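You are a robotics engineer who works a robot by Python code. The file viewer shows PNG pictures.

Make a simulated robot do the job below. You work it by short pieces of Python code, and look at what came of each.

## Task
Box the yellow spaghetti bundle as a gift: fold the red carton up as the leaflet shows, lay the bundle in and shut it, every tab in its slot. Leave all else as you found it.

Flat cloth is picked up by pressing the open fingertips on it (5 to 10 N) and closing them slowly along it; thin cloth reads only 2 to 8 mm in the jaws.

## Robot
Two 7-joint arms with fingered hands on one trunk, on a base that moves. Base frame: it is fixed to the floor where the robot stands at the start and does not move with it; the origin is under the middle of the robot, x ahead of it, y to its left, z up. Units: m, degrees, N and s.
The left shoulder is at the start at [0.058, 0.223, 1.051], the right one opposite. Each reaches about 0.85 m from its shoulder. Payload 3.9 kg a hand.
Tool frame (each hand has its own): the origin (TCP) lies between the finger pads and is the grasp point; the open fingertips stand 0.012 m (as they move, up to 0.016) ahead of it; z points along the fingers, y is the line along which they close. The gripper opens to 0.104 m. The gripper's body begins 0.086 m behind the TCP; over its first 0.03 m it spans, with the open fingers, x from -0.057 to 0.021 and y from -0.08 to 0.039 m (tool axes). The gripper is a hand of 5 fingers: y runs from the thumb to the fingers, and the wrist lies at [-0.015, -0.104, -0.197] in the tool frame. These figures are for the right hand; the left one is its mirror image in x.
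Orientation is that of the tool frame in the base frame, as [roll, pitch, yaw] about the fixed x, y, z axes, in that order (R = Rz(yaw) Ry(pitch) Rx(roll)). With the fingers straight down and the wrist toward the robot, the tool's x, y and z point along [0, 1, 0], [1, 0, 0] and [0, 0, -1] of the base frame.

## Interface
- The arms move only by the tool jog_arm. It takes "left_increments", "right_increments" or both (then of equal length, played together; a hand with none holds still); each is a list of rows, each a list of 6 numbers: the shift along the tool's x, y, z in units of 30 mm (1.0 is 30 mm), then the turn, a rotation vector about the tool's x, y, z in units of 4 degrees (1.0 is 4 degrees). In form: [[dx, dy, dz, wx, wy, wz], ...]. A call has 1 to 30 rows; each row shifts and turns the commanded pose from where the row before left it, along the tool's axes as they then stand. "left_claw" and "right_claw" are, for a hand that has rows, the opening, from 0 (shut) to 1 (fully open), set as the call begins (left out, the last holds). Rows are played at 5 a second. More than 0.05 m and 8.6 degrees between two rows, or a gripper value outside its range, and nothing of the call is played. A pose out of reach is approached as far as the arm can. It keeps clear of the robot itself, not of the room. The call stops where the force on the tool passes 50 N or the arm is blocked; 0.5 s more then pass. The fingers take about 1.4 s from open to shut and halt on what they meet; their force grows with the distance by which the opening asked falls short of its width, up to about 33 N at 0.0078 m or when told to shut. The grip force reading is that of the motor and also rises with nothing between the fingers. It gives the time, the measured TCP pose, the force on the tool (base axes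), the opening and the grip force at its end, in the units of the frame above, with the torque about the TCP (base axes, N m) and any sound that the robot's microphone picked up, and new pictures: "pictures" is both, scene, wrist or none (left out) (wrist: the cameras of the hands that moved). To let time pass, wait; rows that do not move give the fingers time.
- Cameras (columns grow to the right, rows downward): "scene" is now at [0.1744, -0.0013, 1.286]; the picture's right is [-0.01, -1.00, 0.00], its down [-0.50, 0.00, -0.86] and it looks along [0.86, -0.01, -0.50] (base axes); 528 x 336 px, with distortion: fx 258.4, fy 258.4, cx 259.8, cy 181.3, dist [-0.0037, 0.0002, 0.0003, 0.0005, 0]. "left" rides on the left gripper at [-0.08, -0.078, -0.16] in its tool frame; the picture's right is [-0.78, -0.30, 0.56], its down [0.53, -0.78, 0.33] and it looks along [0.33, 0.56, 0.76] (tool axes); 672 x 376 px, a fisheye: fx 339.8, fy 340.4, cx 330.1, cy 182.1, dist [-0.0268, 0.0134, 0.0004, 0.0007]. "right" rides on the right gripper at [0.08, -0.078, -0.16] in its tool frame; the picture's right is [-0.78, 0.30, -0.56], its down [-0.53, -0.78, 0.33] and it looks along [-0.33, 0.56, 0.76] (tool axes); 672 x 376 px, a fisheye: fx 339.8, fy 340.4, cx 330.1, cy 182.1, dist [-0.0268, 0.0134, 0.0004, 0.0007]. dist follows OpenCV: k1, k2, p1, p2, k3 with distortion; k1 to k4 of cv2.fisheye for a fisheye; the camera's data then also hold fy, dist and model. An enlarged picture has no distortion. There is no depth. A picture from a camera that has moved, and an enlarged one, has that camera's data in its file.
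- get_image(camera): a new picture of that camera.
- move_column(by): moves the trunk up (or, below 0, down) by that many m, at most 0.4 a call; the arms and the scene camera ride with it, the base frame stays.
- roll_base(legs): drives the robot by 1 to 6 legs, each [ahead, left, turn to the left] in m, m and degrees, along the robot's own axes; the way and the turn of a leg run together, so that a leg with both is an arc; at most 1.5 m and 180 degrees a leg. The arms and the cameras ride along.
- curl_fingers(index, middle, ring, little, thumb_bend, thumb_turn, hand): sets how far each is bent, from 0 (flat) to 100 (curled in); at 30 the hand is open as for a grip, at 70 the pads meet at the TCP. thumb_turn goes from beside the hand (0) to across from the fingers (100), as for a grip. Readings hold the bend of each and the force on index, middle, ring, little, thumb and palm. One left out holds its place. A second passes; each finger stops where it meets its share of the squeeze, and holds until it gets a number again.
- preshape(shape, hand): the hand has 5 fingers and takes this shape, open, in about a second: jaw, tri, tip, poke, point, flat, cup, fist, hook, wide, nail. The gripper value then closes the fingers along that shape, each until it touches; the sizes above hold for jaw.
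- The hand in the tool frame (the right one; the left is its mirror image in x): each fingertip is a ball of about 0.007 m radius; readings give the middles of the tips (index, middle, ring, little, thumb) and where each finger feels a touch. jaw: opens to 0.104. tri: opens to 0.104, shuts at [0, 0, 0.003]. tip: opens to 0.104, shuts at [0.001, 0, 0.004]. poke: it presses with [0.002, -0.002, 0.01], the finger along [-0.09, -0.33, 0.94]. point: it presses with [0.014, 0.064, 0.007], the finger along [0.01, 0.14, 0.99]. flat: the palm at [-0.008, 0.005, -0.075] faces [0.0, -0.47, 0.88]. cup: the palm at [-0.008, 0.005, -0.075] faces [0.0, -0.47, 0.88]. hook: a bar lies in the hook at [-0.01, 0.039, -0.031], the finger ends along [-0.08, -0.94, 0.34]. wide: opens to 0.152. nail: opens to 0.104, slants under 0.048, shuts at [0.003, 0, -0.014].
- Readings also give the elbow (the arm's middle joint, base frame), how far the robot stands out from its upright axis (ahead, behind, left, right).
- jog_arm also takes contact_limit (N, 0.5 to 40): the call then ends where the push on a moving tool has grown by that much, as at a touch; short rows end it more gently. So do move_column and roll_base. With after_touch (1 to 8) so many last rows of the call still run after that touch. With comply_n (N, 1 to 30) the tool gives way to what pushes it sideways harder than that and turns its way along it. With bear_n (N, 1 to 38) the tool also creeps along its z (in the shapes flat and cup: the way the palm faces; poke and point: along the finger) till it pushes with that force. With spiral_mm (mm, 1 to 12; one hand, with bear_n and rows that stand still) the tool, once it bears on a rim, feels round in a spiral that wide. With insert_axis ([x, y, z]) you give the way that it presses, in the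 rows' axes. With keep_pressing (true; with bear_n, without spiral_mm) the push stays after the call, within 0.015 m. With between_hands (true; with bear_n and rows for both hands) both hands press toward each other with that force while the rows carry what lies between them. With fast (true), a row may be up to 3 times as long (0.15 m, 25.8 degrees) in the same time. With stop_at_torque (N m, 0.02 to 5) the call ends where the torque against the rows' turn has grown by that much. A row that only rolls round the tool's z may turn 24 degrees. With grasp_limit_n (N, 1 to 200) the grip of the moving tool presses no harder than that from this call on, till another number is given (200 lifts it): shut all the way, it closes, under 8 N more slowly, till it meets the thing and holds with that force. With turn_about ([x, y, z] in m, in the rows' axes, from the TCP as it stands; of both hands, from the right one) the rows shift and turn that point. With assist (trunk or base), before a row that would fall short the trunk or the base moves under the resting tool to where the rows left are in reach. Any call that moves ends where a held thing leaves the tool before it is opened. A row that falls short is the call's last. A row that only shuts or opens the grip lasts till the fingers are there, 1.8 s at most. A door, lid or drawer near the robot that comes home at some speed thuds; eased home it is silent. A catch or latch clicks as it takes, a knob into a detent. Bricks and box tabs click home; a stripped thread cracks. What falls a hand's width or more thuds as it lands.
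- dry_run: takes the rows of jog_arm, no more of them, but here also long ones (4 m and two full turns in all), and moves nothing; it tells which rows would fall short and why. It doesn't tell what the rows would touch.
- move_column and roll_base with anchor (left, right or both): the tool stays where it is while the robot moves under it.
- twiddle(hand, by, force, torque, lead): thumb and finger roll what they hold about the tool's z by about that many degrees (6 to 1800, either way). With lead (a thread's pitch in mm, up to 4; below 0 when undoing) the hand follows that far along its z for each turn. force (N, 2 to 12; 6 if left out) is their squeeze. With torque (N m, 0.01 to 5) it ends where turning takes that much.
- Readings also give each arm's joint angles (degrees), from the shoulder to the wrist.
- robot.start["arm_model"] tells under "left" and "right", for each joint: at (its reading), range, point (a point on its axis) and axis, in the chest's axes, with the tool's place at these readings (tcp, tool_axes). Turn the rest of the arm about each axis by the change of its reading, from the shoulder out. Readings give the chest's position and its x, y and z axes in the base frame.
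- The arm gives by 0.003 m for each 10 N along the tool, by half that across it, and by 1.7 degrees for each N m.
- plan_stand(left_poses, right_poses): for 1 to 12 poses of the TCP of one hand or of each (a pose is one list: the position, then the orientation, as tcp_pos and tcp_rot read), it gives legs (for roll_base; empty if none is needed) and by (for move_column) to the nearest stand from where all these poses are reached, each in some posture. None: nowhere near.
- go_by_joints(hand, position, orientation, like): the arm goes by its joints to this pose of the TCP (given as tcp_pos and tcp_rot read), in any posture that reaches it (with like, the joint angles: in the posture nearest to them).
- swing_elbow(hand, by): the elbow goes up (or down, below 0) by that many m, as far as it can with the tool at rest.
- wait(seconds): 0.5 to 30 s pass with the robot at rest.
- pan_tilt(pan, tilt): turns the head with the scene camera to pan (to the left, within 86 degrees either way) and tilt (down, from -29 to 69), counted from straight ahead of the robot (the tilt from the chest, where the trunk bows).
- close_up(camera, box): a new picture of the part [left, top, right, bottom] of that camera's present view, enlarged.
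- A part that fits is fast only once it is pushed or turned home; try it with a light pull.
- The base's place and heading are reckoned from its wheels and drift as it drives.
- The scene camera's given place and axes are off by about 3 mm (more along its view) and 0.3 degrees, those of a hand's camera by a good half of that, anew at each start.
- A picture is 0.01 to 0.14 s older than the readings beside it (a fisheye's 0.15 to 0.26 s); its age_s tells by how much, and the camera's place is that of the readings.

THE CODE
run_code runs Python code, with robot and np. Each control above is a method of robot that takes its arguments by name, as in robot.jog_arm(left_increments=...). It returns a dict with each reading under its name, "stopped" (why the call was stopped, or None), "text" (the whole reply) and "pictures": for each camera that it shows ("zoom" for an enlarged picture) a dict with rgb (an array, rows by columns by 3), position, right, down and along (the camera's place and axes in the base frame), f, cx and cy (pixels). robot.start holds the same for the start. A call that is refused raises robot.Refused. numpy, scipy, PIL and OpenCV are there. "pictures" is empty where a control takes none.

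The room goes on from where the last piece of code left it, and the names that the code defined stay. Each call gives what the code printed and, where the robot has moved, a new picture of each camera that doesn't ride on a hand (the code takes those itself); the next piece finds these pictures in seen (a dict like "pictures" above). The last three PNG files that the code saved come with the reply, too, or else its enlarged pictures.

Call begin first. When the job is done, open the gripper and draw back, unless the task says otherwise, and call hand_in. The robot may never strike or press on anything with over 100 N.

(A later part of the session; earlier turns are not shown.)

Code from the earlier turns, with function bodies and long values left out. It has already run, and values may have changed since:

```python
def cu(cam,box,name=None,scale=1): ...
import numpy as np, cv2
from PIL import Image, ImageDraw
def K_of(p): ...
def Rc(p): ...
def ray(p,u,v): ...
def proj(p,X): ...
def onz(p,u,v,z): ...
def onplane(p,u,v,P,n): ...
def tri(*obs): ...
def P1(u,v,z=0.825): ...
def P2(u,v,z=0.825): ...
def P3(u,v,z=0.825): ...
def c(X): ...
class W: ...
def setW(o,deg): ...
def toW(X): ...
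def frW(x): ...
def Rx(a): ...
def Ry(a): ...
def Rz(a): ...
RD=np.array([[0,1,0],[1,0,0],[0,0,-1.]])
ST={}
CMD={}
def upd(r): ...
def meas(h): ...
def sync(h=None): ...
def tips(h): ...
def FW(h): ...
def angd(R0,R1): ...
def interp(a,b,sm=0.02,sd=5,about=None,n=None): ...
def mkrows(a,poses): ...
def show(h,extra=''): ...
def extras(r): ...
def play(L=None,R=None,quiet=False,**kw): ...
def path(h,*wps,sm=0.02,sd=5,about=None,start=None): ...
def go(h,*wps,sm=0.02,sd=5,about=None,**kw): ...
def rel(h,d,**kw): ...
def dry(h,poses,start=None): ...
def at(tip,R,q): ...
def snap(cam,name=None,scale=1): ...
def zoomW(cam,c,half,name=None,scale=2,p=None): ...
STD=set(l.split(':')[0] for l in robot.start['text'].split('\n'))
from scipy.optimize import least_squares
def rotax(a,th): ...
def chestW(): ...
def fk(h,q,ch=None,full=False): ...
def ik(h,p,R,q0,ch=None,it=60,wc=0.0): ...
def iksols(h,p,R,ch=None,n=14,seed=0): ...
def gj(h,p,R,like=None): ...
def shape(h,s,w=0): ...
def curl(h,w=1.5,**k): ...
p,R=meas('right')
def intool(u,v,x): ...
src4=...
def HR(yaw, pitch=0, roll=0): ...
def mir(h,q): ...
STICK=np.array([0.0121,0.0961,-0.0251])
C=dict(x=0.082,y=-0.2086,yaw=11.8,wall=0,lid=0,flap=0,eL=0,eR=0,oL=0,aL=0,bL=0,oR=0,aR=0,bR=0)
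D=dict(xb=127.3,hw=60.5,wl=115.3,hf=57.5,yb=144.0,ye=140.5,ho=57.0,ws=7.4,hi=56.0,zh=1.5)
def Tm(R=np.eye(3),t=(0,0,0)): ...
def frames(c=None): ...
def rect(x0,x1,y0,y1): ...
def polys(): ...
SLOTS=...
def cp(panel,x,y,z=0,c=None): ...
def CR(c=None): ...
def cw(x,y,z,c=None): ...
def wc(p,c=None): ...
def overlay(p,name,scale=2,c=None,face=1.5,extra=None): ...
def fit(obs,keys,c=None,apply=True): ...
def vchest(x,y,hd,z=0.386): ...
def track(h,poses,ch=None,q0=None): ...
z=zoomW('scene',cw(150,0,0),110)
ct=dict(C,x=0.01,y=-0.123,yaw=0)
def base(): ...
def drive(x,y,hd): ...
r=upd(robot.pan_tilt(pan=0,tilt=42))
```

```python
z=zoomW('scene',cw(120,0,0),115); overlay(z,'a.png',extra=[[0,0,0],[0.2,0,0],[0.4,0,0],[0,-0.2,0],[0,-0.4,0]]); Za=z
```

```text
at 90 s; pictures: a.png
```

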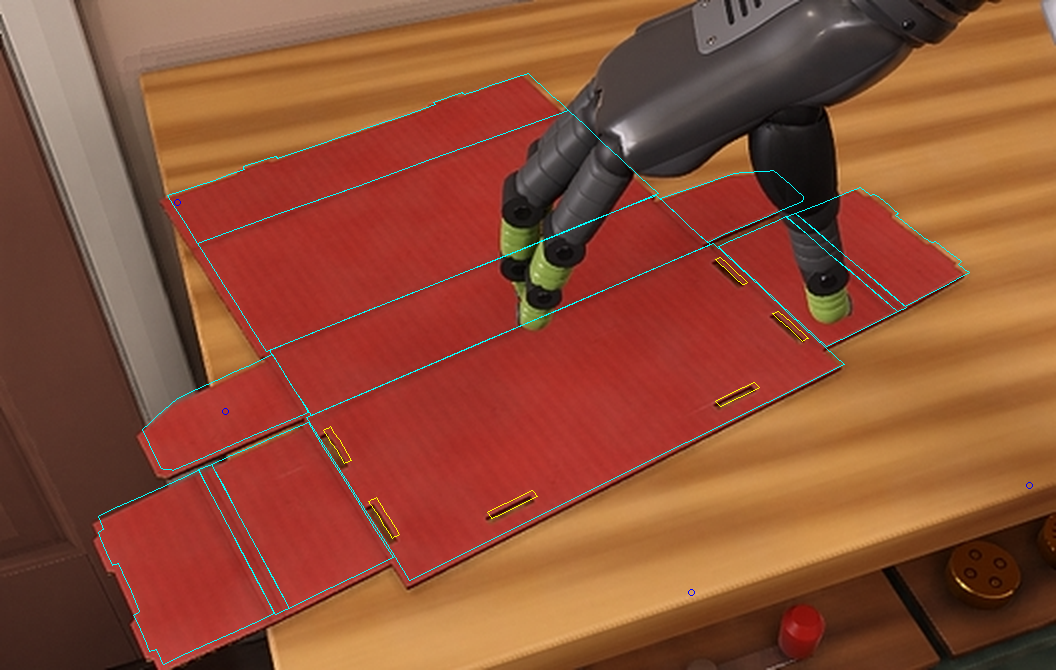

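```python
def rebase(r_c):
    # the carton has not moved: shift W so that the fitted pose equals the old one
    x,y,yaw=r_c; d=yaw-C['yaw']; P=frW([x,y,0]); deg=W.deg+d
    setW(P-Rz(deg)@[C['x'],C['y'],0],deg); sync()
obs=[(Za,2,'base',(0,143.2,1.5),(408,585)),(Za,2,'base',(0,-143.2,1.5),(840,364)),(Za,2,'flap',(57.5,142.7,1.5),(162,200)),(Za,2,'flap',(57.5,-142.7,1.5),(525,75)),(Za,2,'bR',(19.7,56,1.5),(965,273)),(Za,2,'bL',(121.2,56,1.5),(96,519))]
fit(obs,['x','y','yaw','z'],c=dict(C,z=0),apply=False)
r=fit(obs,['x','y','yaw'],apply=False); rebase(r.x)
Rh=HR(90+C['yaw'],0)
go('right',(cw(70,0,60),Rh),right_claw=1.0)
go('right',(cw(70,0,25),Rh))
print(np.round(wc(tips('right')),1))
r=rel('right',[0,0,-0.02],sm=0.002,contact_limit=3); print(r['text']); print(np.round(wc(tips('right')),1))
```

```text
{'x': 0.0822, 'y': -0.2072, 'yaw': 12.1, 'z': -0.0011} res [-0.2 -1.4  0.8  1.1  1.5 -1.  -1.5 -0.1 -0.2 -0.1 -0.5  1.5]
{'x': 0.0814, 'y': -0.207, 'yaw': 12.1} res [-0.2 -1.2  1.5  0.8  0.9 -1.4 -1.5 -0.7  0.6 -0.5 -1.2  1.6]
R p=[ 151.4 -194.9   61.4] err=[ 0.9 -0.6  1.4]/0.4 F=[ 0.2 -0.3  0.1] ff=[0.0, 0.1, 0.0, 0.0, 0.1, 0.0] gap=101.1 q=[86, -3, -54, 22, 89, -100, -97] right joints allow a turn about the tool's z of: [220.0, 0.0]
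R p=[ 150.8 -193.3   25.2] err=[0.3 1.  0.2]/0.4 F=[-0.4  0.2  0.7] ff=[0.1, 0.0, 0.0, 0.0, 0.0, 0.0] gap=101.1 q=[85, -5, -62, 16, 96, -96, -102] right joints allow a turn about the tool's z of: [220.0, 0.0]
[[ 63.9  60.   23.1]
 [ 81.3  59.5  21.8]
 [ 98.2  60.7  25.4]
 [113.5  58.   45.2]
 [ 69.8 -58.2  23.2]]
STOPPED: stopped in row 9 (right hand): the force on the tool changed by as much as was asked; the commanded pose now lies on the row's line, as far along as the tool got
R p=[ 151.4 -194.    11.9] err=[0. 0. 0.]/0.0 F=[ 0.2 -0.7  0.8] ff=[0.0, 0.4, 0.0, 0.1, 0.1, 0.1] gap=101.1 q=[86, -7, -70, 10, 103, -95, -106] right_touch: [-, [-0.0063, 0.0621, 0.0115], -, -, -] | right joints allow a turn about the tool's z of: [0.0, 0.0] | stopped in row 9 (right hand): the force on the tool changed by as much as was asked; the commanded pose now lies on the row's line, as far along as the tool got
t: 96.7
left_tcp_pos: [1.1419, 1.0018, 1.1055]
left_tcp_rot: [-179.7, 0.3, 48.3]
left_force: [-0.6, 0.4, 0.6]
left_torque: [-0.01, -0.02, 0.02]
left_finger_gap: 0.1036
left_gripper_force: 0.0
left_shape: jaw
left_bend: [30.0, 30.0, 30.0, 30.0, 30.0, 97.0]
left_finger forces: [0.0, 0.1, 0.0, 0.0, 0.0, 0.0]
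left_fingertips: [[-0.0057, 0.0575, 0.0034], [0.0112, 0.0593, 0.0044], [0.0277, 0.0606, -0.0004], [0.0435, 0.0568, -0.019], [0.0006, -0.0593, 0.0025]]
left_joint angles: [82.1, 31.7, -31.8, 98.8, 49.2, -115.6, 35.6]
left_elbow: [1.0818, 1.2719, 1.0661]
right_tcp_pos: [1.0174, 0.7969, 0.8339]
right_tcp_rot: [180.0, 0.3, 170.4]
right_force: [-0.1, -0.7, 0.8]
right_torque: [0.02, 0.01, 0.03]
right_finger_gap: 0.1011
right_gripper_force: 0.2
right_shape: jaw
right_bend: [31.0, 30.0, 30.0, 32.0, 30.0, 97.0]
right_finger forces: [0.0, 0.4, 0.0, 0.1, 0.1, 0.1]
right_fingertips: [[0.0064, 0.0591, 0.002], [-0.0109, 0.0586, 0.0034], [-0.0279, 0.0597, -0.0002], [-0.0433, 0.057, -0.0199], [0.0009, -0.0591, 0.0021]]
right_touch: [-, [-0.0063, 0.0621, 0.0115], -, -, -]
right_joint angles: [85.7, -7.3, -69.9, 9.6, 103.1, -94.6, -106.3]
right_elbow: [0.7448, 0.8358, 1.0725]
right joints allow a turn about the tool's z of: [0.0, 0.0]
trunk travel left (down, up): [-0.236, 0.155]
robot x, y, heading: [0.5932, 1.1952, -41.7]
stands out: [0.703, 0.399, 0.466, 0.283]
chest position: [0.5906, 1.1979, 1.1203]
chest axes: [[0.7431, -0.6629, -0.0908], [0.6656, 0.7463, -0.0012], [0.0686, -0.0595, 0.9959]]
head pan, tilt: [0.1, 42.1]
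stopped in row 9 (right hand): the force on the tool changed by as much as was asked; the commanded pose now lies on the row's line, as far along as the tool got
[[ 64.4  59.1   9.9]
 [ 81.7  58.7   8.6]
 [ 98.7  59.8  12.2]
 [114.   57.2  32. ]
 [ 70.2 -59.    9.8]]
at 97 s; pictures: scene
```

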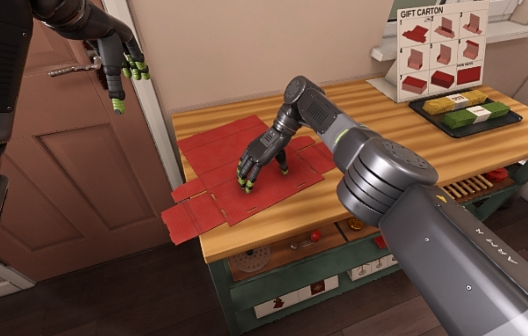

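```python
STD|={'right joints allow a turn about the tool\'s z of','left joints allow a turn about the tool\'s z of'}
setW(W.o+[0,0,-0.0022],W.deg); sync()
def slide_poses(h,tgt,sm=0.006,sd=1.5):
    p,R=CMD[h]; loc=wc(p); c2=dict(C,**tgt); p2=cw(*loc,c2); R2=Rz(c2['yaw']-C['yaw'])@R
    return path(h,(p2,R2),sm=sm,sd=sd)
r=play(R=[CMD['right']]*8,bear_n=10); sync('right'); print(np.round(wc(tips('right')),1))
tgt=dict(x=0.010,y=-0.123,yaw=0)
P=slide_poses('right',tgt); print(len(P),dry('right',P))
r=play(R=P,bear_n=10); sync('right'); C.update(tgt)
z=zoomW('scene',cw(120,0,0),135); overlay(z,'a.png'); Za=z
```

```text
R p=[ 149.6 -194.6   12.9] err=[-1.8 -0.5 -1.2]/1.2 F=[ 3.6 -1.6  8.9] ff=[0.1, 9.3, 0.1, 0.0, 0.2, 0.1] gap=101.0 q=[85, -5, -69, 14, 103, -94, -105] left_mean force: [0.13, 0.22, -0.09] | right_mean force: [1.25, -1.99, 8.14] | right_touch: [-, [-0.0076, 0.0618, 0.0105], -, -, -]
[[ 62.9  59.1  11.8]
 [ 80.2  58.5  10.7]
 [ 97.2  59.5  14.5]
 [112.3  56.4  34.4]
 [ 68.8 -59.1  10.4]]
17 every row is in reach
right fingertips at the last pose, as now bent (base frame): [[0.991, 0.945, 0.825], [1.007, 0.939, 0.823], [1.023, 0.934, 0.827], [1.036, 0.926, 0.847], [0.953, 0.833, 0.825]]
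R p=[  79.8 -124.9   12.8] err=[ 0.8 -1.8 -0.1]/0.3 F=[ 3.2 -3.8 12.5] ff=[0.0, 11.8, 0.1, 0.0, 0.0, 0.1] gap=96.0 q=[73, 16, -69, 72, 97, -76, -61] right_touch: [-, [-0.0084, 0.0608, 0.0128], -, -, -]
at 103 s; pictures: scene, a.png
```

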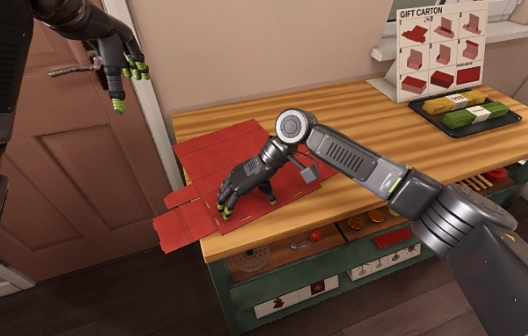

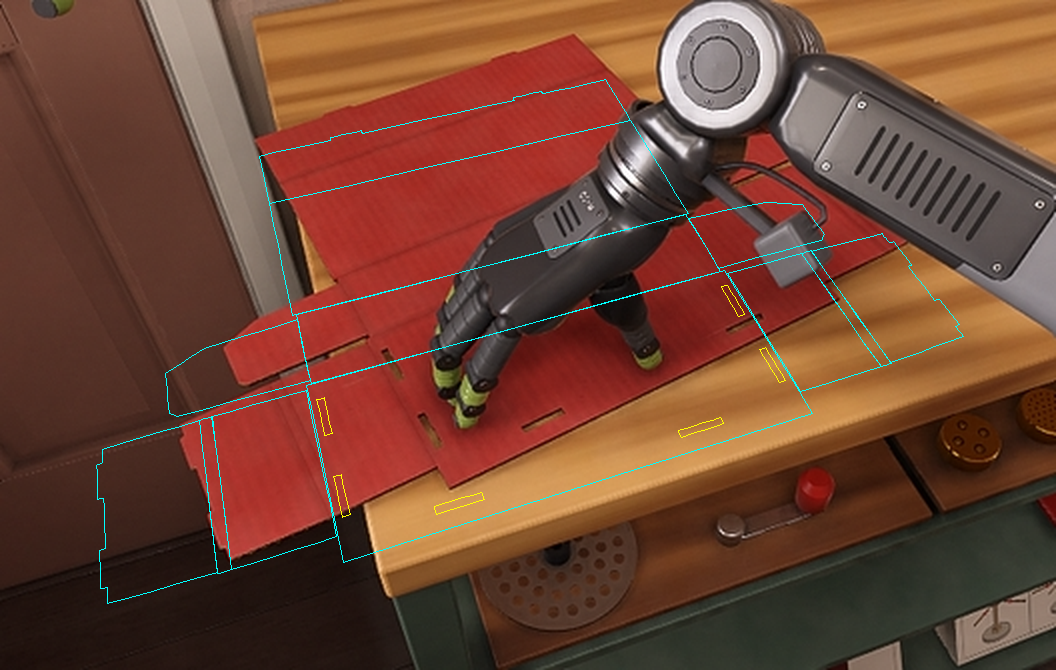

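```python
fit([(Za,2,'base',(0,143.2,1.5),(449,487)),(Za,2,'bL',(19.7,56,1.5),(230,556)),(Za,2,'flap',(57.5,142.7,1.5),(257,137)),(Za,2,'flap',(57.5,-142.7,1.5),(574,35)),(Za,2,'base',(14,75,1.5),(543,418)),(Za,2,'base',(14,-75,1.5),(744,322))],['x','y','yaw'])
rel('right',[0,0,0.05])
shape('right','flat',1)
curl('right',index=7,middle=0,ring=7,little=0)
def low(h,R):
    t=np.array(ST[h+'_fingertips'])@R.T; return np.round((t[:,2]-t[:,2].min())*1000,1)
for p_ in (5,10,15,20): print(p_,low('right',HR(45,p_)))
```

```text
{'x': 0.0626, 'y': -0.1863, 'yaw': 10.2} res [ 0.  -1.6  0.9  0.2  0.8  2.   0.1 -0.4 -0.9  0.4 -0.9  1. ]
R p=[  78.6 -124.3   55.7] err=[-1.2  0.6 -7.1]/1.6 F=[-0.   0.1  0.2] ff=[0.1, 0.1, 0.1, 0.1, 0.0, 0.0] gap=101.4 q=[77, 15, -67, 74, 98, -81, -57] 
right [6.0, 0.0, 7.0, 0.0, 70.0, 0.0] [[10.6, 89.3, -17.2], [-10.9, 106.8, -19.6], [-31.8, 89.8, -17.8], [-54.8, 76.2, -36.0], [39.8, 55.7, -47.1]]
5 [ 0.   3.9  0.6 17.6 26.9]
10 [ 0.   5.4  0.7 16.2 23.6]
15 [ 0.   6.8  0.7 14.8 20.2]
20 [ 0.   8.2  0.7 13.2 16.6]
at 109 s; pictures: scene
```

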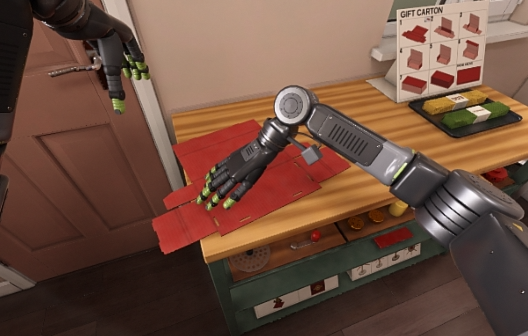

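```python
def gof(h,*wps,**kw):
    # free-air move with a final correction
    q=kw.pop('quiet',False); r=go(h,*wps,quiet=True,**kw)
    if not r['stopped']:
        tg=CMD[h]; p,R=meas(h)
        if np.linalg.norm(p-tg[0])>0.0012 or angd(R,tg[1])>0.6:
            sync(h); r=go(h,tg,quiet=True,**{k:v for k,v in kw.items() if k in('contact_limit',)})
    if not q: show(h)
    return r
sync('right')
PADS=np.array([-0.0106,0.0896,-0.0175])
Rh=HR(45,12)
gof('right',at(cw(95,20,45),Rh,PADS),at(cw(95,20,18),Rh,PADS))
r=rel('right',[0,0,-0.014],sm=0.002,contact_limit=2); print(np.round(wc(tips('right')),1))
r=rel('right',[0,0,-0.004],sm=0.002); print(np.round(wc(tips('right')),1))
```

```text
R p=[  86.7 -201.2  -18.3] err=[ 1.1  0.5 -0.6]/0.3 F=[-0.2  0.2 -0.5] ff=[0.0, 0.0, 0.0, 0.0, 0.0, 0.0] gap=38.7 q=[59, 35, -64, 92, 78, -47, -22] 
STOPPED: stopped in row 7 (right hand): the force on the tool changed by as much as was asked; the commanded pose now lies on the row's line, as far along as the tool got
R p=[  86.2 -199.7  -25.1] err=[0. 0. 0.]/0.0 F=[ 0.5 -0.   3.9] ff=[1.8, 0.0, 1.3, 0.0, 0.0, 0.0] gap=38.2 q=[59, 35, -65, 92, 78, -45, -22] right_touch: [[0.0107, 0.0869, -0.0106], -, [-0.0305, 0.088, -0.0085], -, -] | stopped in row 7 (right hand): the force on the tool changed by as much as was asked; the commanded pose now lies on the row's line, as far along as the tool got
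[[ 82.3  39.3   8.9]
 [108.9  30.6  17.9]
 [106.8   5.4   9.6]
 [106.4 -24.5  27.2]
 [ 34.   40.4  33.1]]
R p=[  86.6 -200.3  -29.4] err=[ 0.4 -0.6 -0.3]/0.3 F=[-0.5 -0.2  3.3] ff=[0.2, 0.0, 3.6, 0.0, 0.0, 0.1] gap=38.1 q=[58, 35, -65, 91, 78, -45, -23] right_touch: [-, -, [-0.0314, 0.0914, -0.0125], -, -]
[[ 85.2  42.4  12.7]
 [109.5  30.   13. ]
 [108.8   5.5   8.4]
 [107.  -25.1  22.5]
 [ 34.7  39.9  28.6]]
at 116 s; pictures: scene
```

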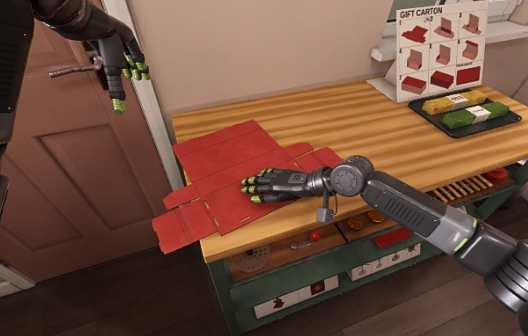

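```python
def fing(h): print(h,ST[h+'_bend'],ST[h+'_finger forces'],np.round(wc(tips(h)),1).tolist(),np.round(FW(h),1))
for i in range(3):
    upd(robot.wait(seconds=0.7)); fing('right')
for i in range(3):
    r=rel('right',[0,0,-0.003],sm=0.002,quiet=True); fing('right')
```

```text
right [1.0, 0.0, 8.0, 0.0, 70.0, 0.0] [0.0, 0.1, 4.6, 0.1, 0.0, 0.0] [[86.3, 40.0, 14.0], [109.7, 30.8, 15.7], [107.8, 3.1, 8.4], [107.3, -24.3, 25.1], [34.7, 40.4, 30.6]] [1.2 1.  3.6]
right [7.0, 0.0, 7.0, 0.0, 70.0, 0.0] [2.2, 0.0, 3.3, 0.0, 0.0, 0.1] [[84.3, 37.2, 9.4], [109.6, 29.8, 16.3], [108.2, 4.8, 8.9], [107.0, -25.3, 25.5], [34.7, 39.7, 31.2]] [0.2 0.9 5.6]
right [6.0, 0.0, 7.0, 0.0, 70.0, 0.0] [2.4, 0.0, 1.1, 0.0, 0.1, 0.1] [[84.4, 37.4, 7.8], [109.1, 29.4, 12.9], [108.6, 2.5, 7.4], [106.6, -25.7, 22.1], [34.2, 39.2, 28.2]] [-1.2 -1.9  3.3]
R p=[  86.9 -199.9  -29.5] err=[ 0.7 -0.2  2.6]/0.8 F=[-1.3  0.7  6.5] ff=[6.9, 0.1, 0.0, 0.0, 0.0, 0.1] gap=38.7 q=[58, 35, -65, 91, 79, -44, -24] right_touch: [[0.0102, 0.0894, -0.0123], -, -, -, -]
right [6.0, 0.0, 4.0, 0.0, 70.0, 0.0] [6.9, 0.1, 0.0, 0.0, 0.0, 0.1] [[84.7, 38.5, 8.3], [109.0, 30.1, 14.9], [111.0, 5.2, 11.6], [106.5, -25.1, 23.6], [34.0, 39.6, 29.4]] [-1.3  0.7  6.5]
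R p=[  87.6 -201.6  -30.5] err=[ 1.4 -1.9  4.6]/1.2 F=[ 1.  -0.8 10.4] ff=[5.5, 0.0, 4.6, 0.0, 0.0, 0.0] gap=38.5 q=[58, 35, -64, 91, 79, -44, -24] right_touch: [[0.0115, 0.0893, -0.0119], -, [-0.0305, 0.0902, -0.0116], -, -]
right [6.0, 0.0, 6.0, 0.0, 70.0, 0.0] [5.5, 0.0, 4.6, 0.0, 0.0, 0.0] [[83.7, 36.3, 7.4], [109.3, 27.8, 14.6], [108.9, 3.0, 7.4], [106.4, -27.4, 23.4], [34.1, 37.7, 28.5]] [ 1.  -0.8 10.4]
R p=[  88.4 -201.7  -33.5] err=[ 2.3 -2.   4.6]/1.7 F=[-0.5 -1.4 12.8] ff=[8.0, 0.0, 4.8, 0.0, 0.1, 0.1] gap=37.8 q=[57, 35, -64, 91, 79, -43, -26] right_touch: [[0.0105, 0.0888, -0.0145], -, [-0.0309, 0.0901, -0.0125], -, -]
right [6.0, 0.0, 6.0, 0.0, 70.0, 0.0] [8.0, 0.0, 4.8, 0.0, 0.1, 0.1] [[83.7, 36.7, 6.1], [109.6, 27.6, 12.5], [109.5, 2.6, 7.5], [106.9, -27.6, 20.9], [34.4, 37.2, 25.8]] [-0.5 -1.4 12.8]
at 121 s; pictures: scene
```

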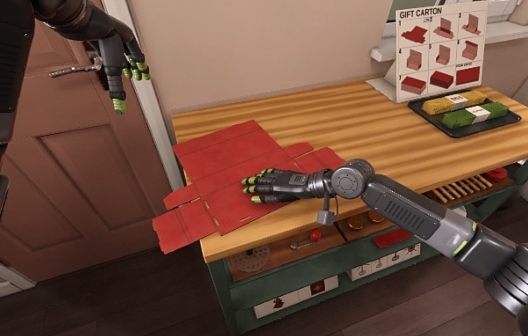

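```python
tgt=dict(x=0.012,y=-0.123,yaw=0)
P=slide_poses('right',tgt)
r=play(R=P); C.update(tgt); fing('right')
z=zoomW('scene',cw(120,0,0),135); overlay(z,'a.png'); Za=z
```

```text
R p=[  36.9 -142.3  -33.3] err=[ 4.1 -1.9  4.8]/1.9 F=[ 2.9 -2.8 11.3] ff=[0.0, 0.0, 11.7, 0.0, 0.0, 0.0] gap=35.2 q=[48, 35, -64, 111, 43, -48, 13] right_touch: [-, -, [-0.0286, 0.0904, -0.0131], -, -]
right [0.0, 0.0, 6.0, 0.0, 70.0, 0.0] [0.0, 0.0, 11.7, 0.0, 0.0, 0.0] [[86.6, 47.6, 15.8], [112.3, 27.4, 12.4], [110.2, 3.2, 6.6], [108.7, -27.7, 21.6], [37.1, 38.2, 25.4]] [ 2.9 -2.8 11.3]
at 124 s; pictures: scene, a.png
```

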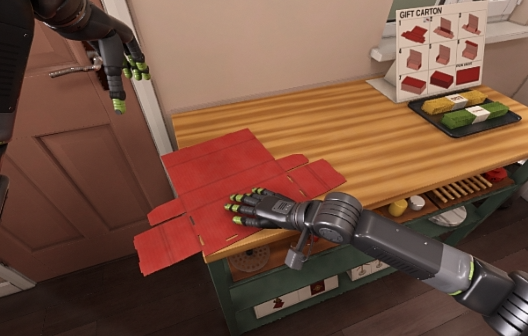

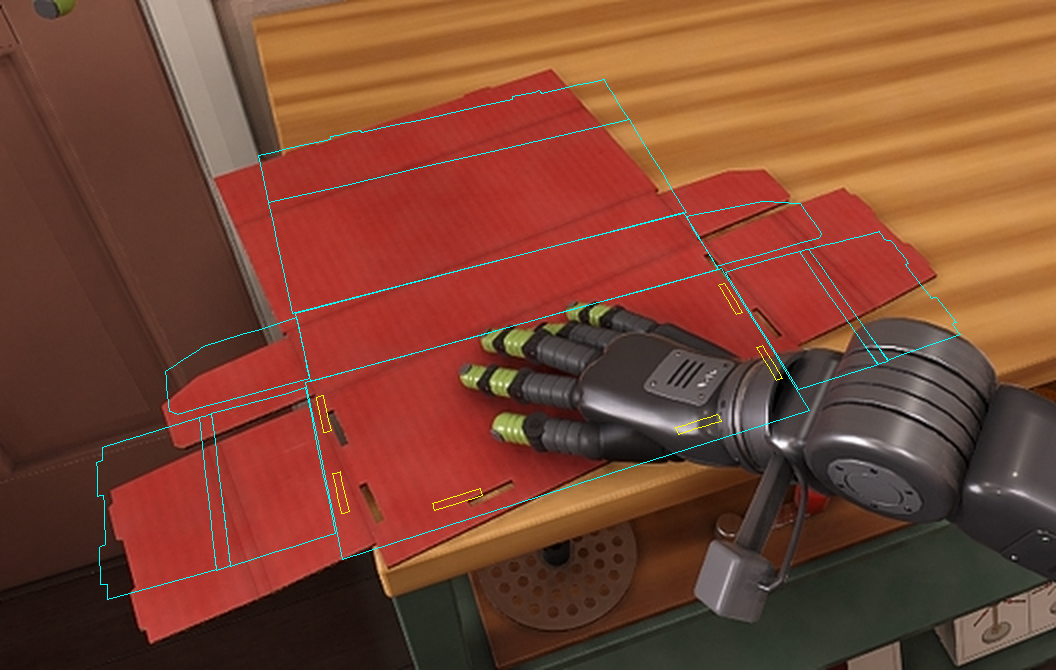

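```python
fit([(Za,2,'base',(0,143.2,1.5),(387,567)),(Za,2,'bL',(19.7,56,1.5),(151,642)),(Za,2,'flap',(57.5,142.7,1.5),(216,180)),(Za,2,'flap',(57.5,-142.7,1.5),(551,70)),(Za,2,'base',(14,75,1.5),(491,492)),(Za,2,'bR',(19.7,56,1.5),(936,275))],['x','y','yaw'])
print('lid edge',[np.round(cp('wall',r_,142.7)*1000) for r_ in (60,120,150,175)])
rel('right',[0,0,0.03]); sync('right')
shape('right','flat',1)
FLAT=np.array([-0.011,0.101,-0.023])
Rh=HR(35,24); print(low('right',Rh))
gof('right',at(cw(88,40,30),Rh,FLAT),at(cw(88,40,19),Rh,FLAT))
r=rel('right',[0,0,-0.014],sm=0.002,contact_limit=2); fing('right')
r=rel('right',[0,0,-0.006],sm=0.002); fing('right')
upd(robot.wait(seconds=1)); fing('right')
```

```text
{'x': 0.0217, 'y': -0.1432, 'yaw': 9.0} res [ 0.5 -0.6  0.4 -0.1 -0.6 -0.8  0.1  0.3 -0.2  0.9 -0.5  0.6]
lid edge [array([184.,  27.,   2.]), array([244.,  36.,   2.]), array([273.,  41.,   2.]), array([298.,  45.,   2.])]
R p=[  32.3 -142.4  -10.7] err=[-0.5 -2.  -2.6]/0.7 F=[-0.2 -0.4 -0.2] ff=[0.1, 0.1, 0.1, 0.0, 0.0, 0.0] gap=35.2 q=[52, 35, -63, 112, 47, -53, 13] 
[2.4 0.  0.6 2.5 4.3]
R p=[  27.9 -128.4  -43.4] err=[-0.3  0.1 -0.3]/0.4 F=[ 0.5 -0.2  0.2] ff=[0.0, 0.1, 0.0, 0.0, 0.0, 0.0] gap=0.1 q=[40, 37, -62, 112, 38, -35, 12] 
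STOPPED: stopped in row 7 (right hand): the force on the tool changed by as much as was asked; the commanded pose now lies on the row's line, as far along as the tool got
R p=[  26.5 -127.7  -53.2] err=[0. 0. 0.]/0.0 F=[-0.6 -0.1  1.3] ff=[0.0, 1.2, 0.7, 0.0, 0.1, 0.0] gap=0.1 q=[39, 37, -62, 111, 38, -33, 11] right_touch: [-, [-0.011, 0.1048, -0.0145], [-0.0328, 0.0964, -0.0185], -, -] | stopped in row 7 (right hand): the force on the tool changed by as much as was asked; the commanded pose now lies on the row's line, as far along as the tool got
right [0.0, 0.0, 0.0, 0.0, 70.0, 0.0] [0.0, 1.2, 0.7, 0.0, 0.1, 0.0] [[71.9, 59.6, 10.9], [92.9, 43.9, 9.2], [93.0, 20.2, 8.8], [80.5, -11.0, 10.6], [18.2, 63.9, 12.8]] [-0.6 -0.1  1.3]
R p=[  27.8 -126.8  -54.7] err=[1.2 0.9 4.5]/0.8 F=[0.5 0.2 6. ] ff=[2.8, 1.4, 1.9, 0.0, 0.0, 0.0] gap=0.1 q=[39, 37, -62, 110, 37, -32, 11] right_touch: [[0.011, 0.0951, -0.0199], [-0.0114, 0.1038, -0.0159], [-0.0324, 0.096, -0.0211], -, -]
right [0.0, 0.0, 0.0, 0.0, 33.0, 0.0] [2.8, 1.4, 1.9, 0.0, 0.0, 0.0] [[72.9, 59.4, 9.0], [93.1, 43.4, 9.8], [92.9, 19.8, 9.5], [81.0, -11.1, 11.5], [19.1, 65.6, 12.2]] [0.5 0.2 6. ]
right [0.0, 0.0, 0.0, 0.0, 33.0, 0.0] [0.0, 3.1, 2.8, 0.1, 0.1, 0.0] [[71.9, 59.2, 10.6], [93.0, 43.7, 8.5], [93.2, 19.8, 8.5], [80.7, -11.1, 11.5], [18.8, 64.2, 11.6]] [-0.1  0.1  5.8]
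at 133 s; pictures: scene
```

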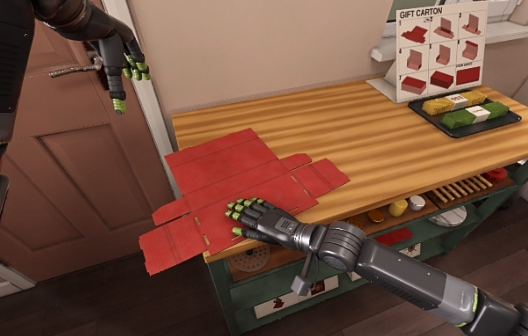

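```python
r=rel('right',[0,0,-0.007],sm=0.002); fing('right')
shape('left','point',1); curl('left',index=0)
SL=mir('left',STICK)
R1=HR(-75,42)
sync('left')
P=path('left',at([0.26,0.07,0.12],R1,SL),at([0.245,0.075,-0.022],R1,SL),about=SL)
print(dry('left',P))
arc=[at(cp('wall',130,125,-9,dict(C,wall=a)),HR(np.interp(a,[0,60],[-75,-81]),42),SL) for a in range(0,131,10)]
print(dry('left',P[::3]+[P[-1]]+arc))
```

```text
R p=[  28.  -126.6  -58. ] err=[1.5 1.1 8.2]/2.0 F=[-0.7 -0.3 12.2] ff=[1.9, 4.0, 3.9, 0.1, 3.0, 0.0] gap=0.0 q=[38, 37, -62, 110, 37, -30, 10] right_touch: [[0.0123, 0.0948, -0.0205], [-0.0109, 0.1043, -0.0154], [-0.0331, 0.096, -0.0198], -, [0.0259, 0.0251, -0.062]]
right [0.0, 0.0, 0.0, 0.0, 32.0, 0.0] [1.9, 4.0, 3.9, 0.1, 3.0, 0.0] [[71.4, 59.8, 7.9], [91.8, 43.4, 8.3], [92.2, 19.9, 6.8], [80.0, -11.3, 9.4], [18.1, 65.3, 9.7]] [-0.7 -0.3 12.2]
left [0.0, 100.0, 100.0, 100.0, 99.0, 87.0] [[-12.5, 95.9, -24.8], [9.0, -7.2, -56.5], [24.3, -9.2, -62.2], [36.6, -10.6, -65.5], [-17.4, 31.0, -27.1]]
every row is in reach
left fingertips at the last pose, as now bent (base frame): [[1.204, 1.013, 0.798], [1.236, 1.108, 0.753], [1.253, 1.112, 0.755], [1.265, 1.113, 0.758], [1.204, 1.063, 0.756]]
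every row is in reach
left fingertips at the last pose, as now bent (base frame): [[0.992, 1.004, 0.927], [1.034, 1.095, 0.882], [1.051, 1.097, 0.884], [1.063, 1.097, 0.887], [0.997, 1.053, 0.885]]
at 140 s; pictures: scene
```

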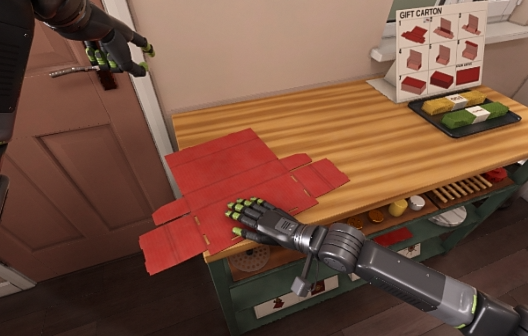

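```python
r=play(L=P[:-6]); r=play(L=P[-6:],contact_limit=4)
print(np.round(tips('left')*1000)); fing('right')
z=zoomW('scene',[0.18,0.02,0],100); overlay(z,'a.png'); Za=z
snap('left','b.png',1.3);
```

```text
L p=[255.2 128.2   2. ] err=[1.4 1.1 0.5]/0.1 F=[-0.2 -0.7  0.8] ff=[0.0, 0.0, 0.0, 0.1, 0.0, 0.0] gap=50.5 q=[32, 37, -2, 64, 110, -70, -81] right_touch: [[0.0124, 0.0946, -0.0202], [-0.0104, 0.1038, -0.0152], [-0.0332, 0.0952, -0.0203], -, [0.0312, 0.0302, -0.0552]]
L p=[ 242.3  132.3 -104.3] err=[-0.3  1.4  0.7]/0.1 F=[-0.7 -0.2 -1. ] ff=[0.1, 0.0, 0.1, 0.1, 0.0, 0.1] gap=50.5 q=[32, 31, -2, 46, 112, -74, -100] right_touch: [[0.0117, 0.0942, -0.0203], [-0.0108, 0.1041, -0.0149], [-0.0325, 0.0961, -0.0187], -, [0.0335, 0.0335, -0.05]]
[[245.  76. -22.]
 [240. 176. -67.]
 [253. 185. -64.]
 [264. 192. -63.]
 [227. 123. -63.]]
right [0.0, 0.0, 0.0, 0.0, 70.0, 0.0] [3.6, 5.2, 2.7, 0.0, 0.9, 0.0] [[71.9, 58.5, 7.4], [92.7, 43.7, 7.3], [93.1, 19.4, 7.3], [80.2, -11.4, 9.8], [19.0, 63.4, 9.6]] [-0.7 -0.4 12.6]
at 148 s; pictures: scene, a.png, b.png
```

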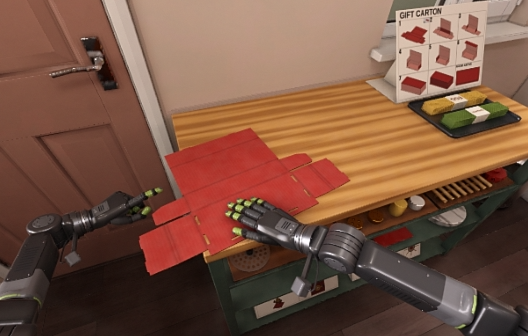

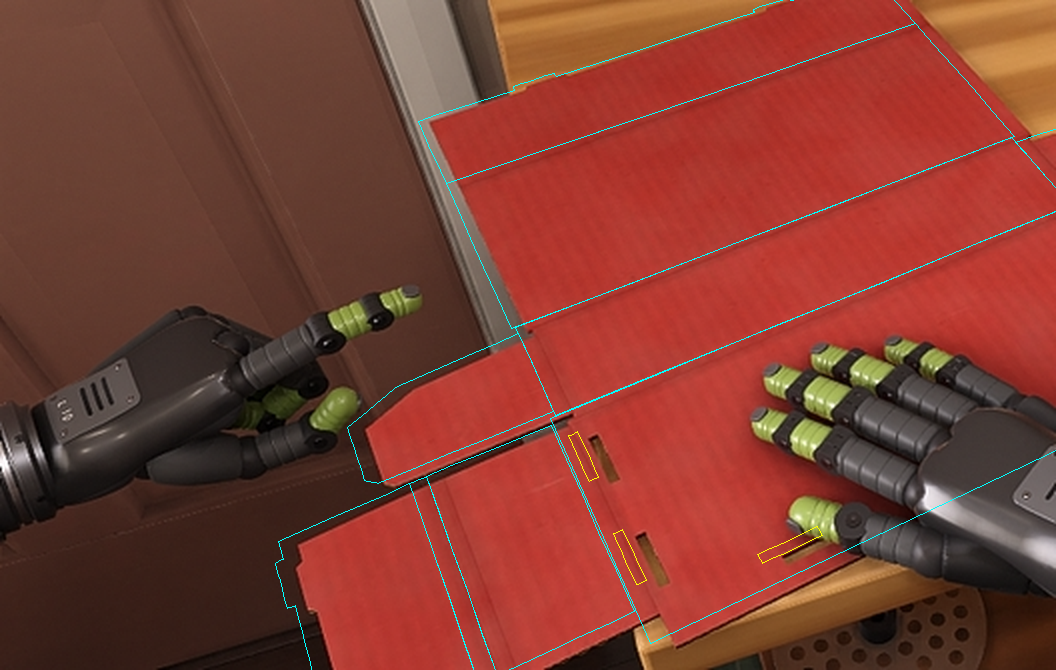

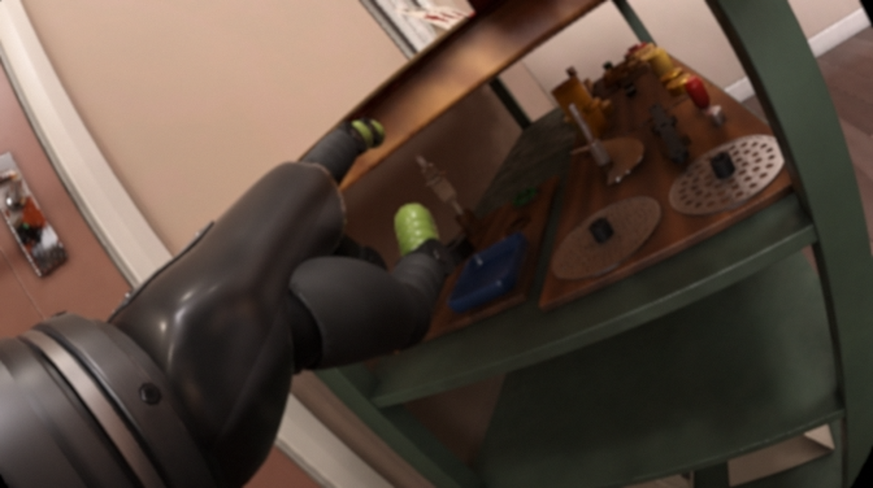

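```python
fit([(Za,2,'base',(0,143.2,1.5),(674,646)),(Za,2,'bL',(121.2,56,1.5),(300,545)),(Za,2,'flap',(57.5,142.7,1.5),(431,122)),(Za,2,'lid',(0,142.7,1.5),(530,330)),(Za,2,'base',(41.7,136.8,1.5),(652,559)),(Za,2,'base',(99.8,136.8,1.5),(605,458)),(Za,2,'lid',(0,-142.7,1.5),(1030,135))],['x','y','yaw'])
print(cp('wall',135,142.7),cp('wall',135,126,-9))
def wallpose(a,r=135,y=126,yaw=None):
    return at(cp('wall',r,y,-9.5,dict(C,wall=a)),HR(np.interp(a,[0,60],[-75,-90+C['yaw']]) if yaw is None else yaw,42),SL)
p0=wallpose(0); 
go('left',(p0[0]+[0,0,-0.008],p0[1]),sm=0.008,contact_limit=3)
def mF(h,t=1.0):
    r=upd(robot.wait(seconds=t)); return np.round(np.array(r.get(h+'_mean force',r[h+'_force']))@W.R,2)
print('F0',mF('left'))
for a in (3,8,15,30):
    go('left',wallpose(a,y=np.interp(a,[0,8,30],[126,126,112])),sm=0.006,about=SL,quiet=True)
    print(a,mF('left'),ST['left_finger forces'])
fing('right')
z=zoomW('scene',cw(150,40,50),125); overlay(z,'a.png',c=dict(C,wall=30)); Za=z
```

```text
{'x': 0.0185, 'y': -0.1521, 'yaw': 9.3} res [ 1.1 -0.6  0.  -0.5  1.   1.1 -0.8  0.7 -0.1 -0.6 -1.   0.1 -0.2  0.9]
[0.2543 0.0311 0.0015] [ 0.257   0.0146 -0.0075]
L p=[ 254.9   71.5 -100. ] err=[ 0.3  1.1 -1. ]/0.1 F=[-0.1  0.4  0.8] ff=[0.1, 0.0, 0.0, 0.0, 0.1, 0.0] gap=50.5 q=[35, 26, -4, 47, 108, -68, -97] right_touch: [[0.0119, 0.093, -0.0203], [-0.0108, 0.1042, -0.0151], [-0.0332, 0.0964, -0.0199], -, [0.0262, 0.0251, -0.0628]]
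F0 [ 0.17 -0.03 -0.08]
L p=[254.4  73.6 -83.4] err=[-0.7  3.1  0.5]/0.3 F=[-0.3 -0.2 -0.5] ff=[0.3, 0.1, 0.0, 0.0, 0.0, 0.1] gap=50.6 q=[35, 27, -5, 50, 107, -68, -94] right_touch: [[0.0132, 0.0934, -0.0198], [-0.0094, 0.1043, -0.0151], [-0.0316, 0.0957, -0.019], -, [0.036, 0.0321, -0.051]]
3 [ 0.35 -0.18 -0.93] [1.4, 0.1, 0.0, 0.1, 0.0, 0.1]
L p=[255.6  71.7 -74.2] err=[ 0.3  1.2 -2.1]/0.2 F=[ 0.6 -0.1 -1.4] ff=[1.6, 0.0, 0.1, 0.0, 0.0, 0.0] gap=50.1 q=[35, 28, -5, 52, 107, -68, -92] left_touch: [[-0.0134, 0.0905, -0.0433], -, -, -, -] | right_touch: [[0.0117, 0.0945, -0.02], [-0.0115, 0.1039, -0.0155], [-0.0329, 0.0968, -0.0202], -, [0.0301, 0.0301, -0.0563]]
8 [-0.12 -0.06 -0.91] [1.2, 0.1, 0.1, 0.1, 0.1, 0.1]
L p=[255.8  66.5 -56.4] err=[ 1.3  0.7 -0.7]/0.3 F=[ 2.   0.1 -1.6] ff=[2.0, 0.1, 0.0, 0.0, 0.0, 0.0] gap=46.5 q=[35, 29, -7, 55, 108, -67, -89] left_touch: [[-0.0127, 0.0832, -0.0426], -, -, -, -] | right_touch: [[0.012, 0.0937, -0.0193], [-0.0112, 0.1041, -0.0159], [-0.0332, 0.0963, -0.0201], -, -]
15 [ 0.66 -0.09 -1.73] [1.8, 0.0, 0.1, 0.1, 0.0, 0.1]
L p=[247.4  56.7 -23. ] err=[ 1.   2.1 -0.8]/0.4 F=[ 1.3 -0.9 -1.9] ff=[2.4, 0.0, 0.0, 0.0, 0.0, 0.0] gap=55.9 q=[34, 31, -7, 64, 107, -66, -82] left_touch: [[-0.0154, 0.1032, -0.0382], -, -, -, -] | right_touch: [[0.0114, 0.0942, -0.0201], [-0.011, 0.1048, -0.0152], [-0.0332, 0.0945, -0.0197], -, [0.0255, 0.0243, -0.0635]]
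30 [ 1.84  0.63 -1.96] [2.3, 0.0, 0.1, 0.0, 0.0, 0.1]
right [0.0, 0.0, 0.0, 0.0, 70.0, 0.0] [3.6, 5.4, 2.8, 0.1, 1.2, 0.1] [[76.1, 68.3, 7.5], [96.6, 51.9, 7.0], [98.3, 27.5, 6.4], [85.4, -3.0, 9.8], [25.6, 71.2, 9.3]] [-0.3 -0.2 11.6]
at 162 s; pictures: scene, a.png
```

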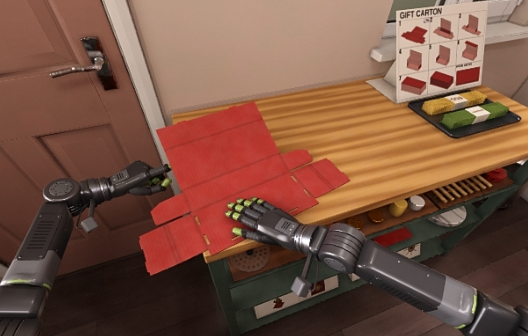

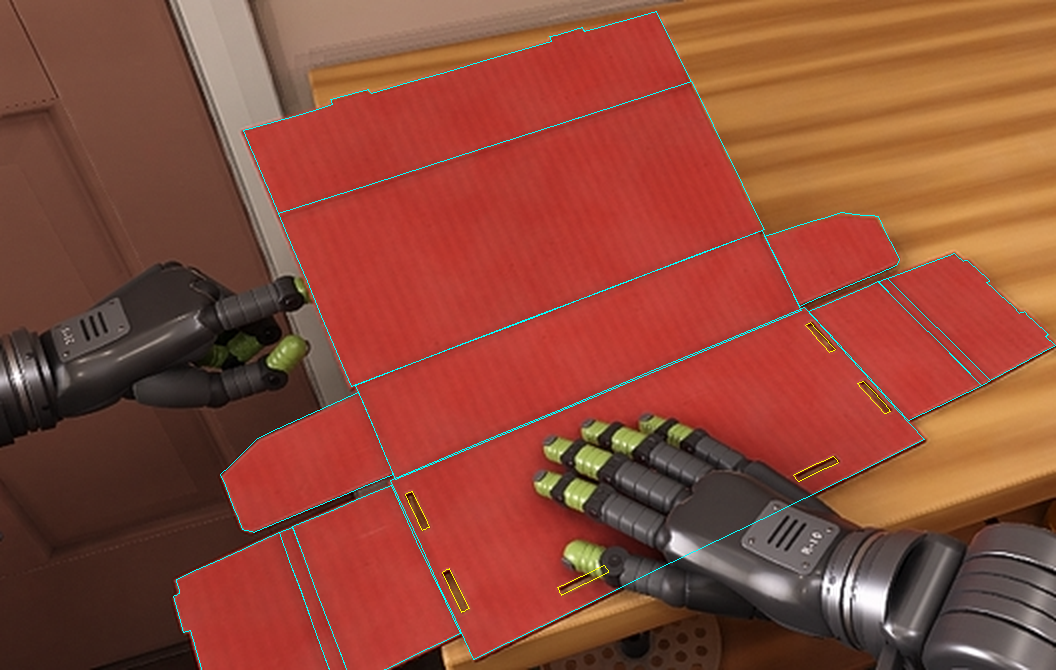

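```python
STD|={'left_touch','right_touch','left_mean force','right_mean force'}
def wallarc(a0,a1,step=2.5,**k):
    n=max(1,int(round(abs(a1-a0)/step))); return [wallpose(a,**k) for a in np.linspace(a0,a1,n+1)[1:]]
for a0,a1 in ((30,60),(60,95)):
    play(L=wallarc(a0,a1,y=113),quiet=True); print(a1,mF('left'),ST['left_finger forces'],ST['right_finger forces'])
z=zoomW('scene',cw(100,20,90),160); overlay(z,'a.png',c=dict(C,wall=95)); Za=z
for a0,a1 in ((95,88),(88,80),(80,72),(72,64)):
    play(L=wallarc(a0,a1,y=113),quiet=True); print(a1,mF('left'),ST['left_finger forces'])
z=zoomW('scene',cw(100,20,90),160); overlay(z,'b.png',c=dict(C,wall=64)); Zb=z
```

```text
60 [ 2.01  0.3  -0.79] [2.1, 0.0, 0.0, 0.0, 0.0, 0.0] [3.2, 5.4, 3.1, 0.0, 2.1, 0.1]
95 [1.66 0.32 0.3 ] [1.4, 0.0, 0.1, 0.0, 0.1, 0.1] [3.4, 5.2, 2.6, 0.0, 1.3, 0.1]
88 [1.11 0.1  0.25] [1.4, 0.0, 0.1, 0.1, 0.1, 0.0]
80 [0.66 0.35 0.05] [1.1, 0.0, 0.0, 0.0, 0.0, 0.0]
72 [ 0.57 -0.03 -0.29] [0.9, 0.1, 0.0, 0.0, 0.1, 0.0]
64 [0.47 0.04 0.19] [0.5, 0.0, 0.0, 0.1, 0.0, 0.0]
at 180 s; pictures: scene, a.png, b.png
```

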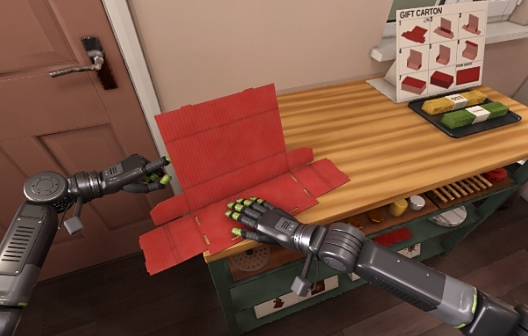

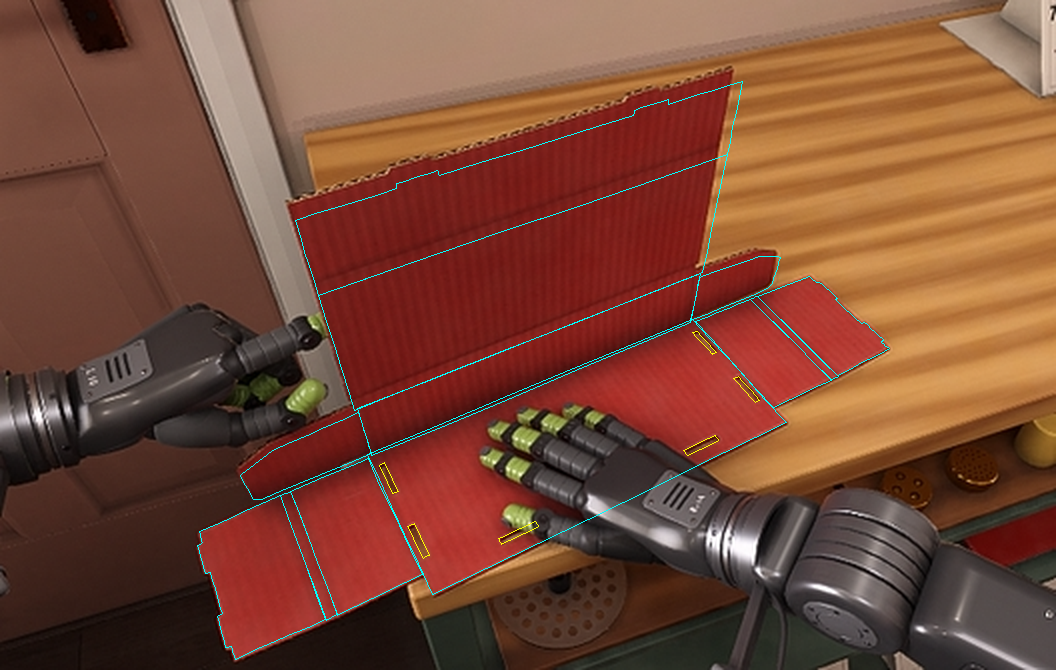

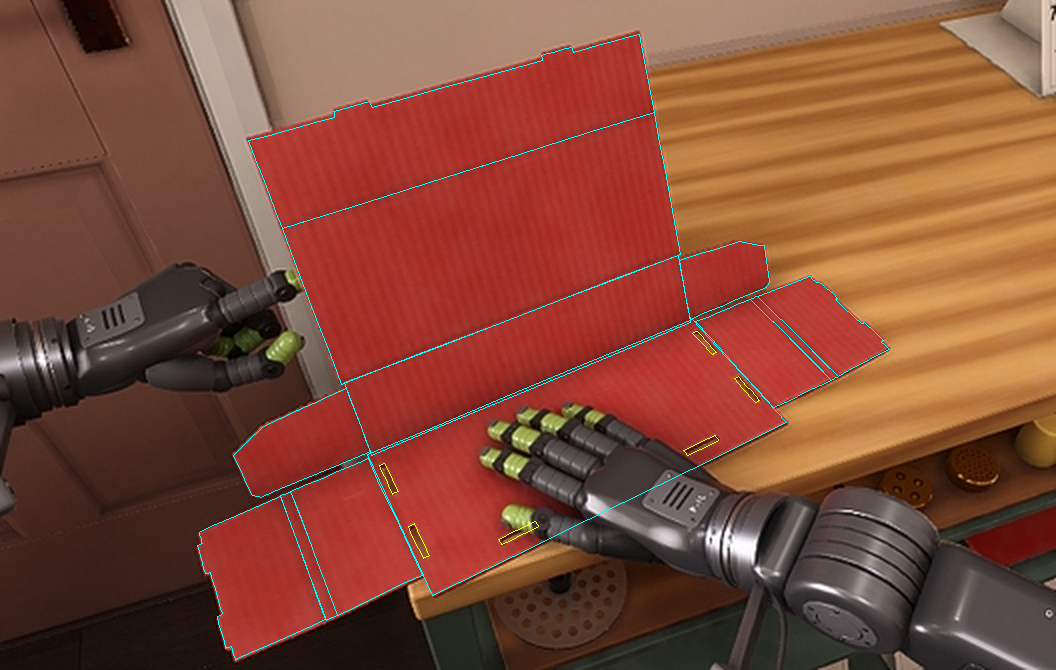

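```python
P=[wallpose(a,r=np.interp(a,[64,100],[135,150]),y=113) for a in np.linspace(64,135,29)[1:]]
play(L=P,quiet=True)
for i in range(3): print(mF('left',2),ST['left_finger forces'],ST['right_finger forces'])
z=zoomW('scene',cw(100,20,90),160); overlay(z,'a.png',c=dict(C,wall=133)); Za=z
for a0,a1 in ((135,120),(120,105),(105,95),(95,85),(85,75)):
    play(L=wallarc(a0,a1,y=113,r=150),quiet=True); print(a1,mF('left'),ST['left_finger forces'])
z=zoomW('scene',cw(100,20,90),160); overlay(z,'b.png',c=dict(C,wall=80)); Zb=z
```

```text
[0.86 0.46 1.23] [1.3, 0.0, 0.0, 0.0, 0.0, 0.0] [4.0, 4.4, 2.5, 0.0, 1.3, 0.1]
[0.86 0.35 0.94] [1.4, 0.0, 0.0, 0.1, 0.0, 0.0] [4.0, 4.8, 2.8, 0.0, 0.6, 0.0]
[0.8  0.06 1.36] [1.1, 0.0, 0.1, 0.0, 0.0, 0.1] [4.6, 5.4, 2.2, 0.0, 1.1, 0.0]
120 [0.57 0.14 0.41] [0.9, 0.0, 0.0, 0.0, 0.1, 0.1]
105 [-0.4  -0.04 -0.09] [0.0, 0.1, 0.0, 0.0, 0.1, 0.0]
95 [-0.22 -0.16 -0.12] [0.0, 0.0, 0.0, 0.0, 0.1, 0.1]
85 [-0.31 -0.22 -0.1 ] [0.0, 0.0, 0.0, 0.1, 0.0, 0.0]
75 [ 0.09  0.32 -0.03] [0.1, 0.0, 0.0, 0.1, 0.1, 0.0]
at 206 s; pictures: scene, a.png, b.png
```

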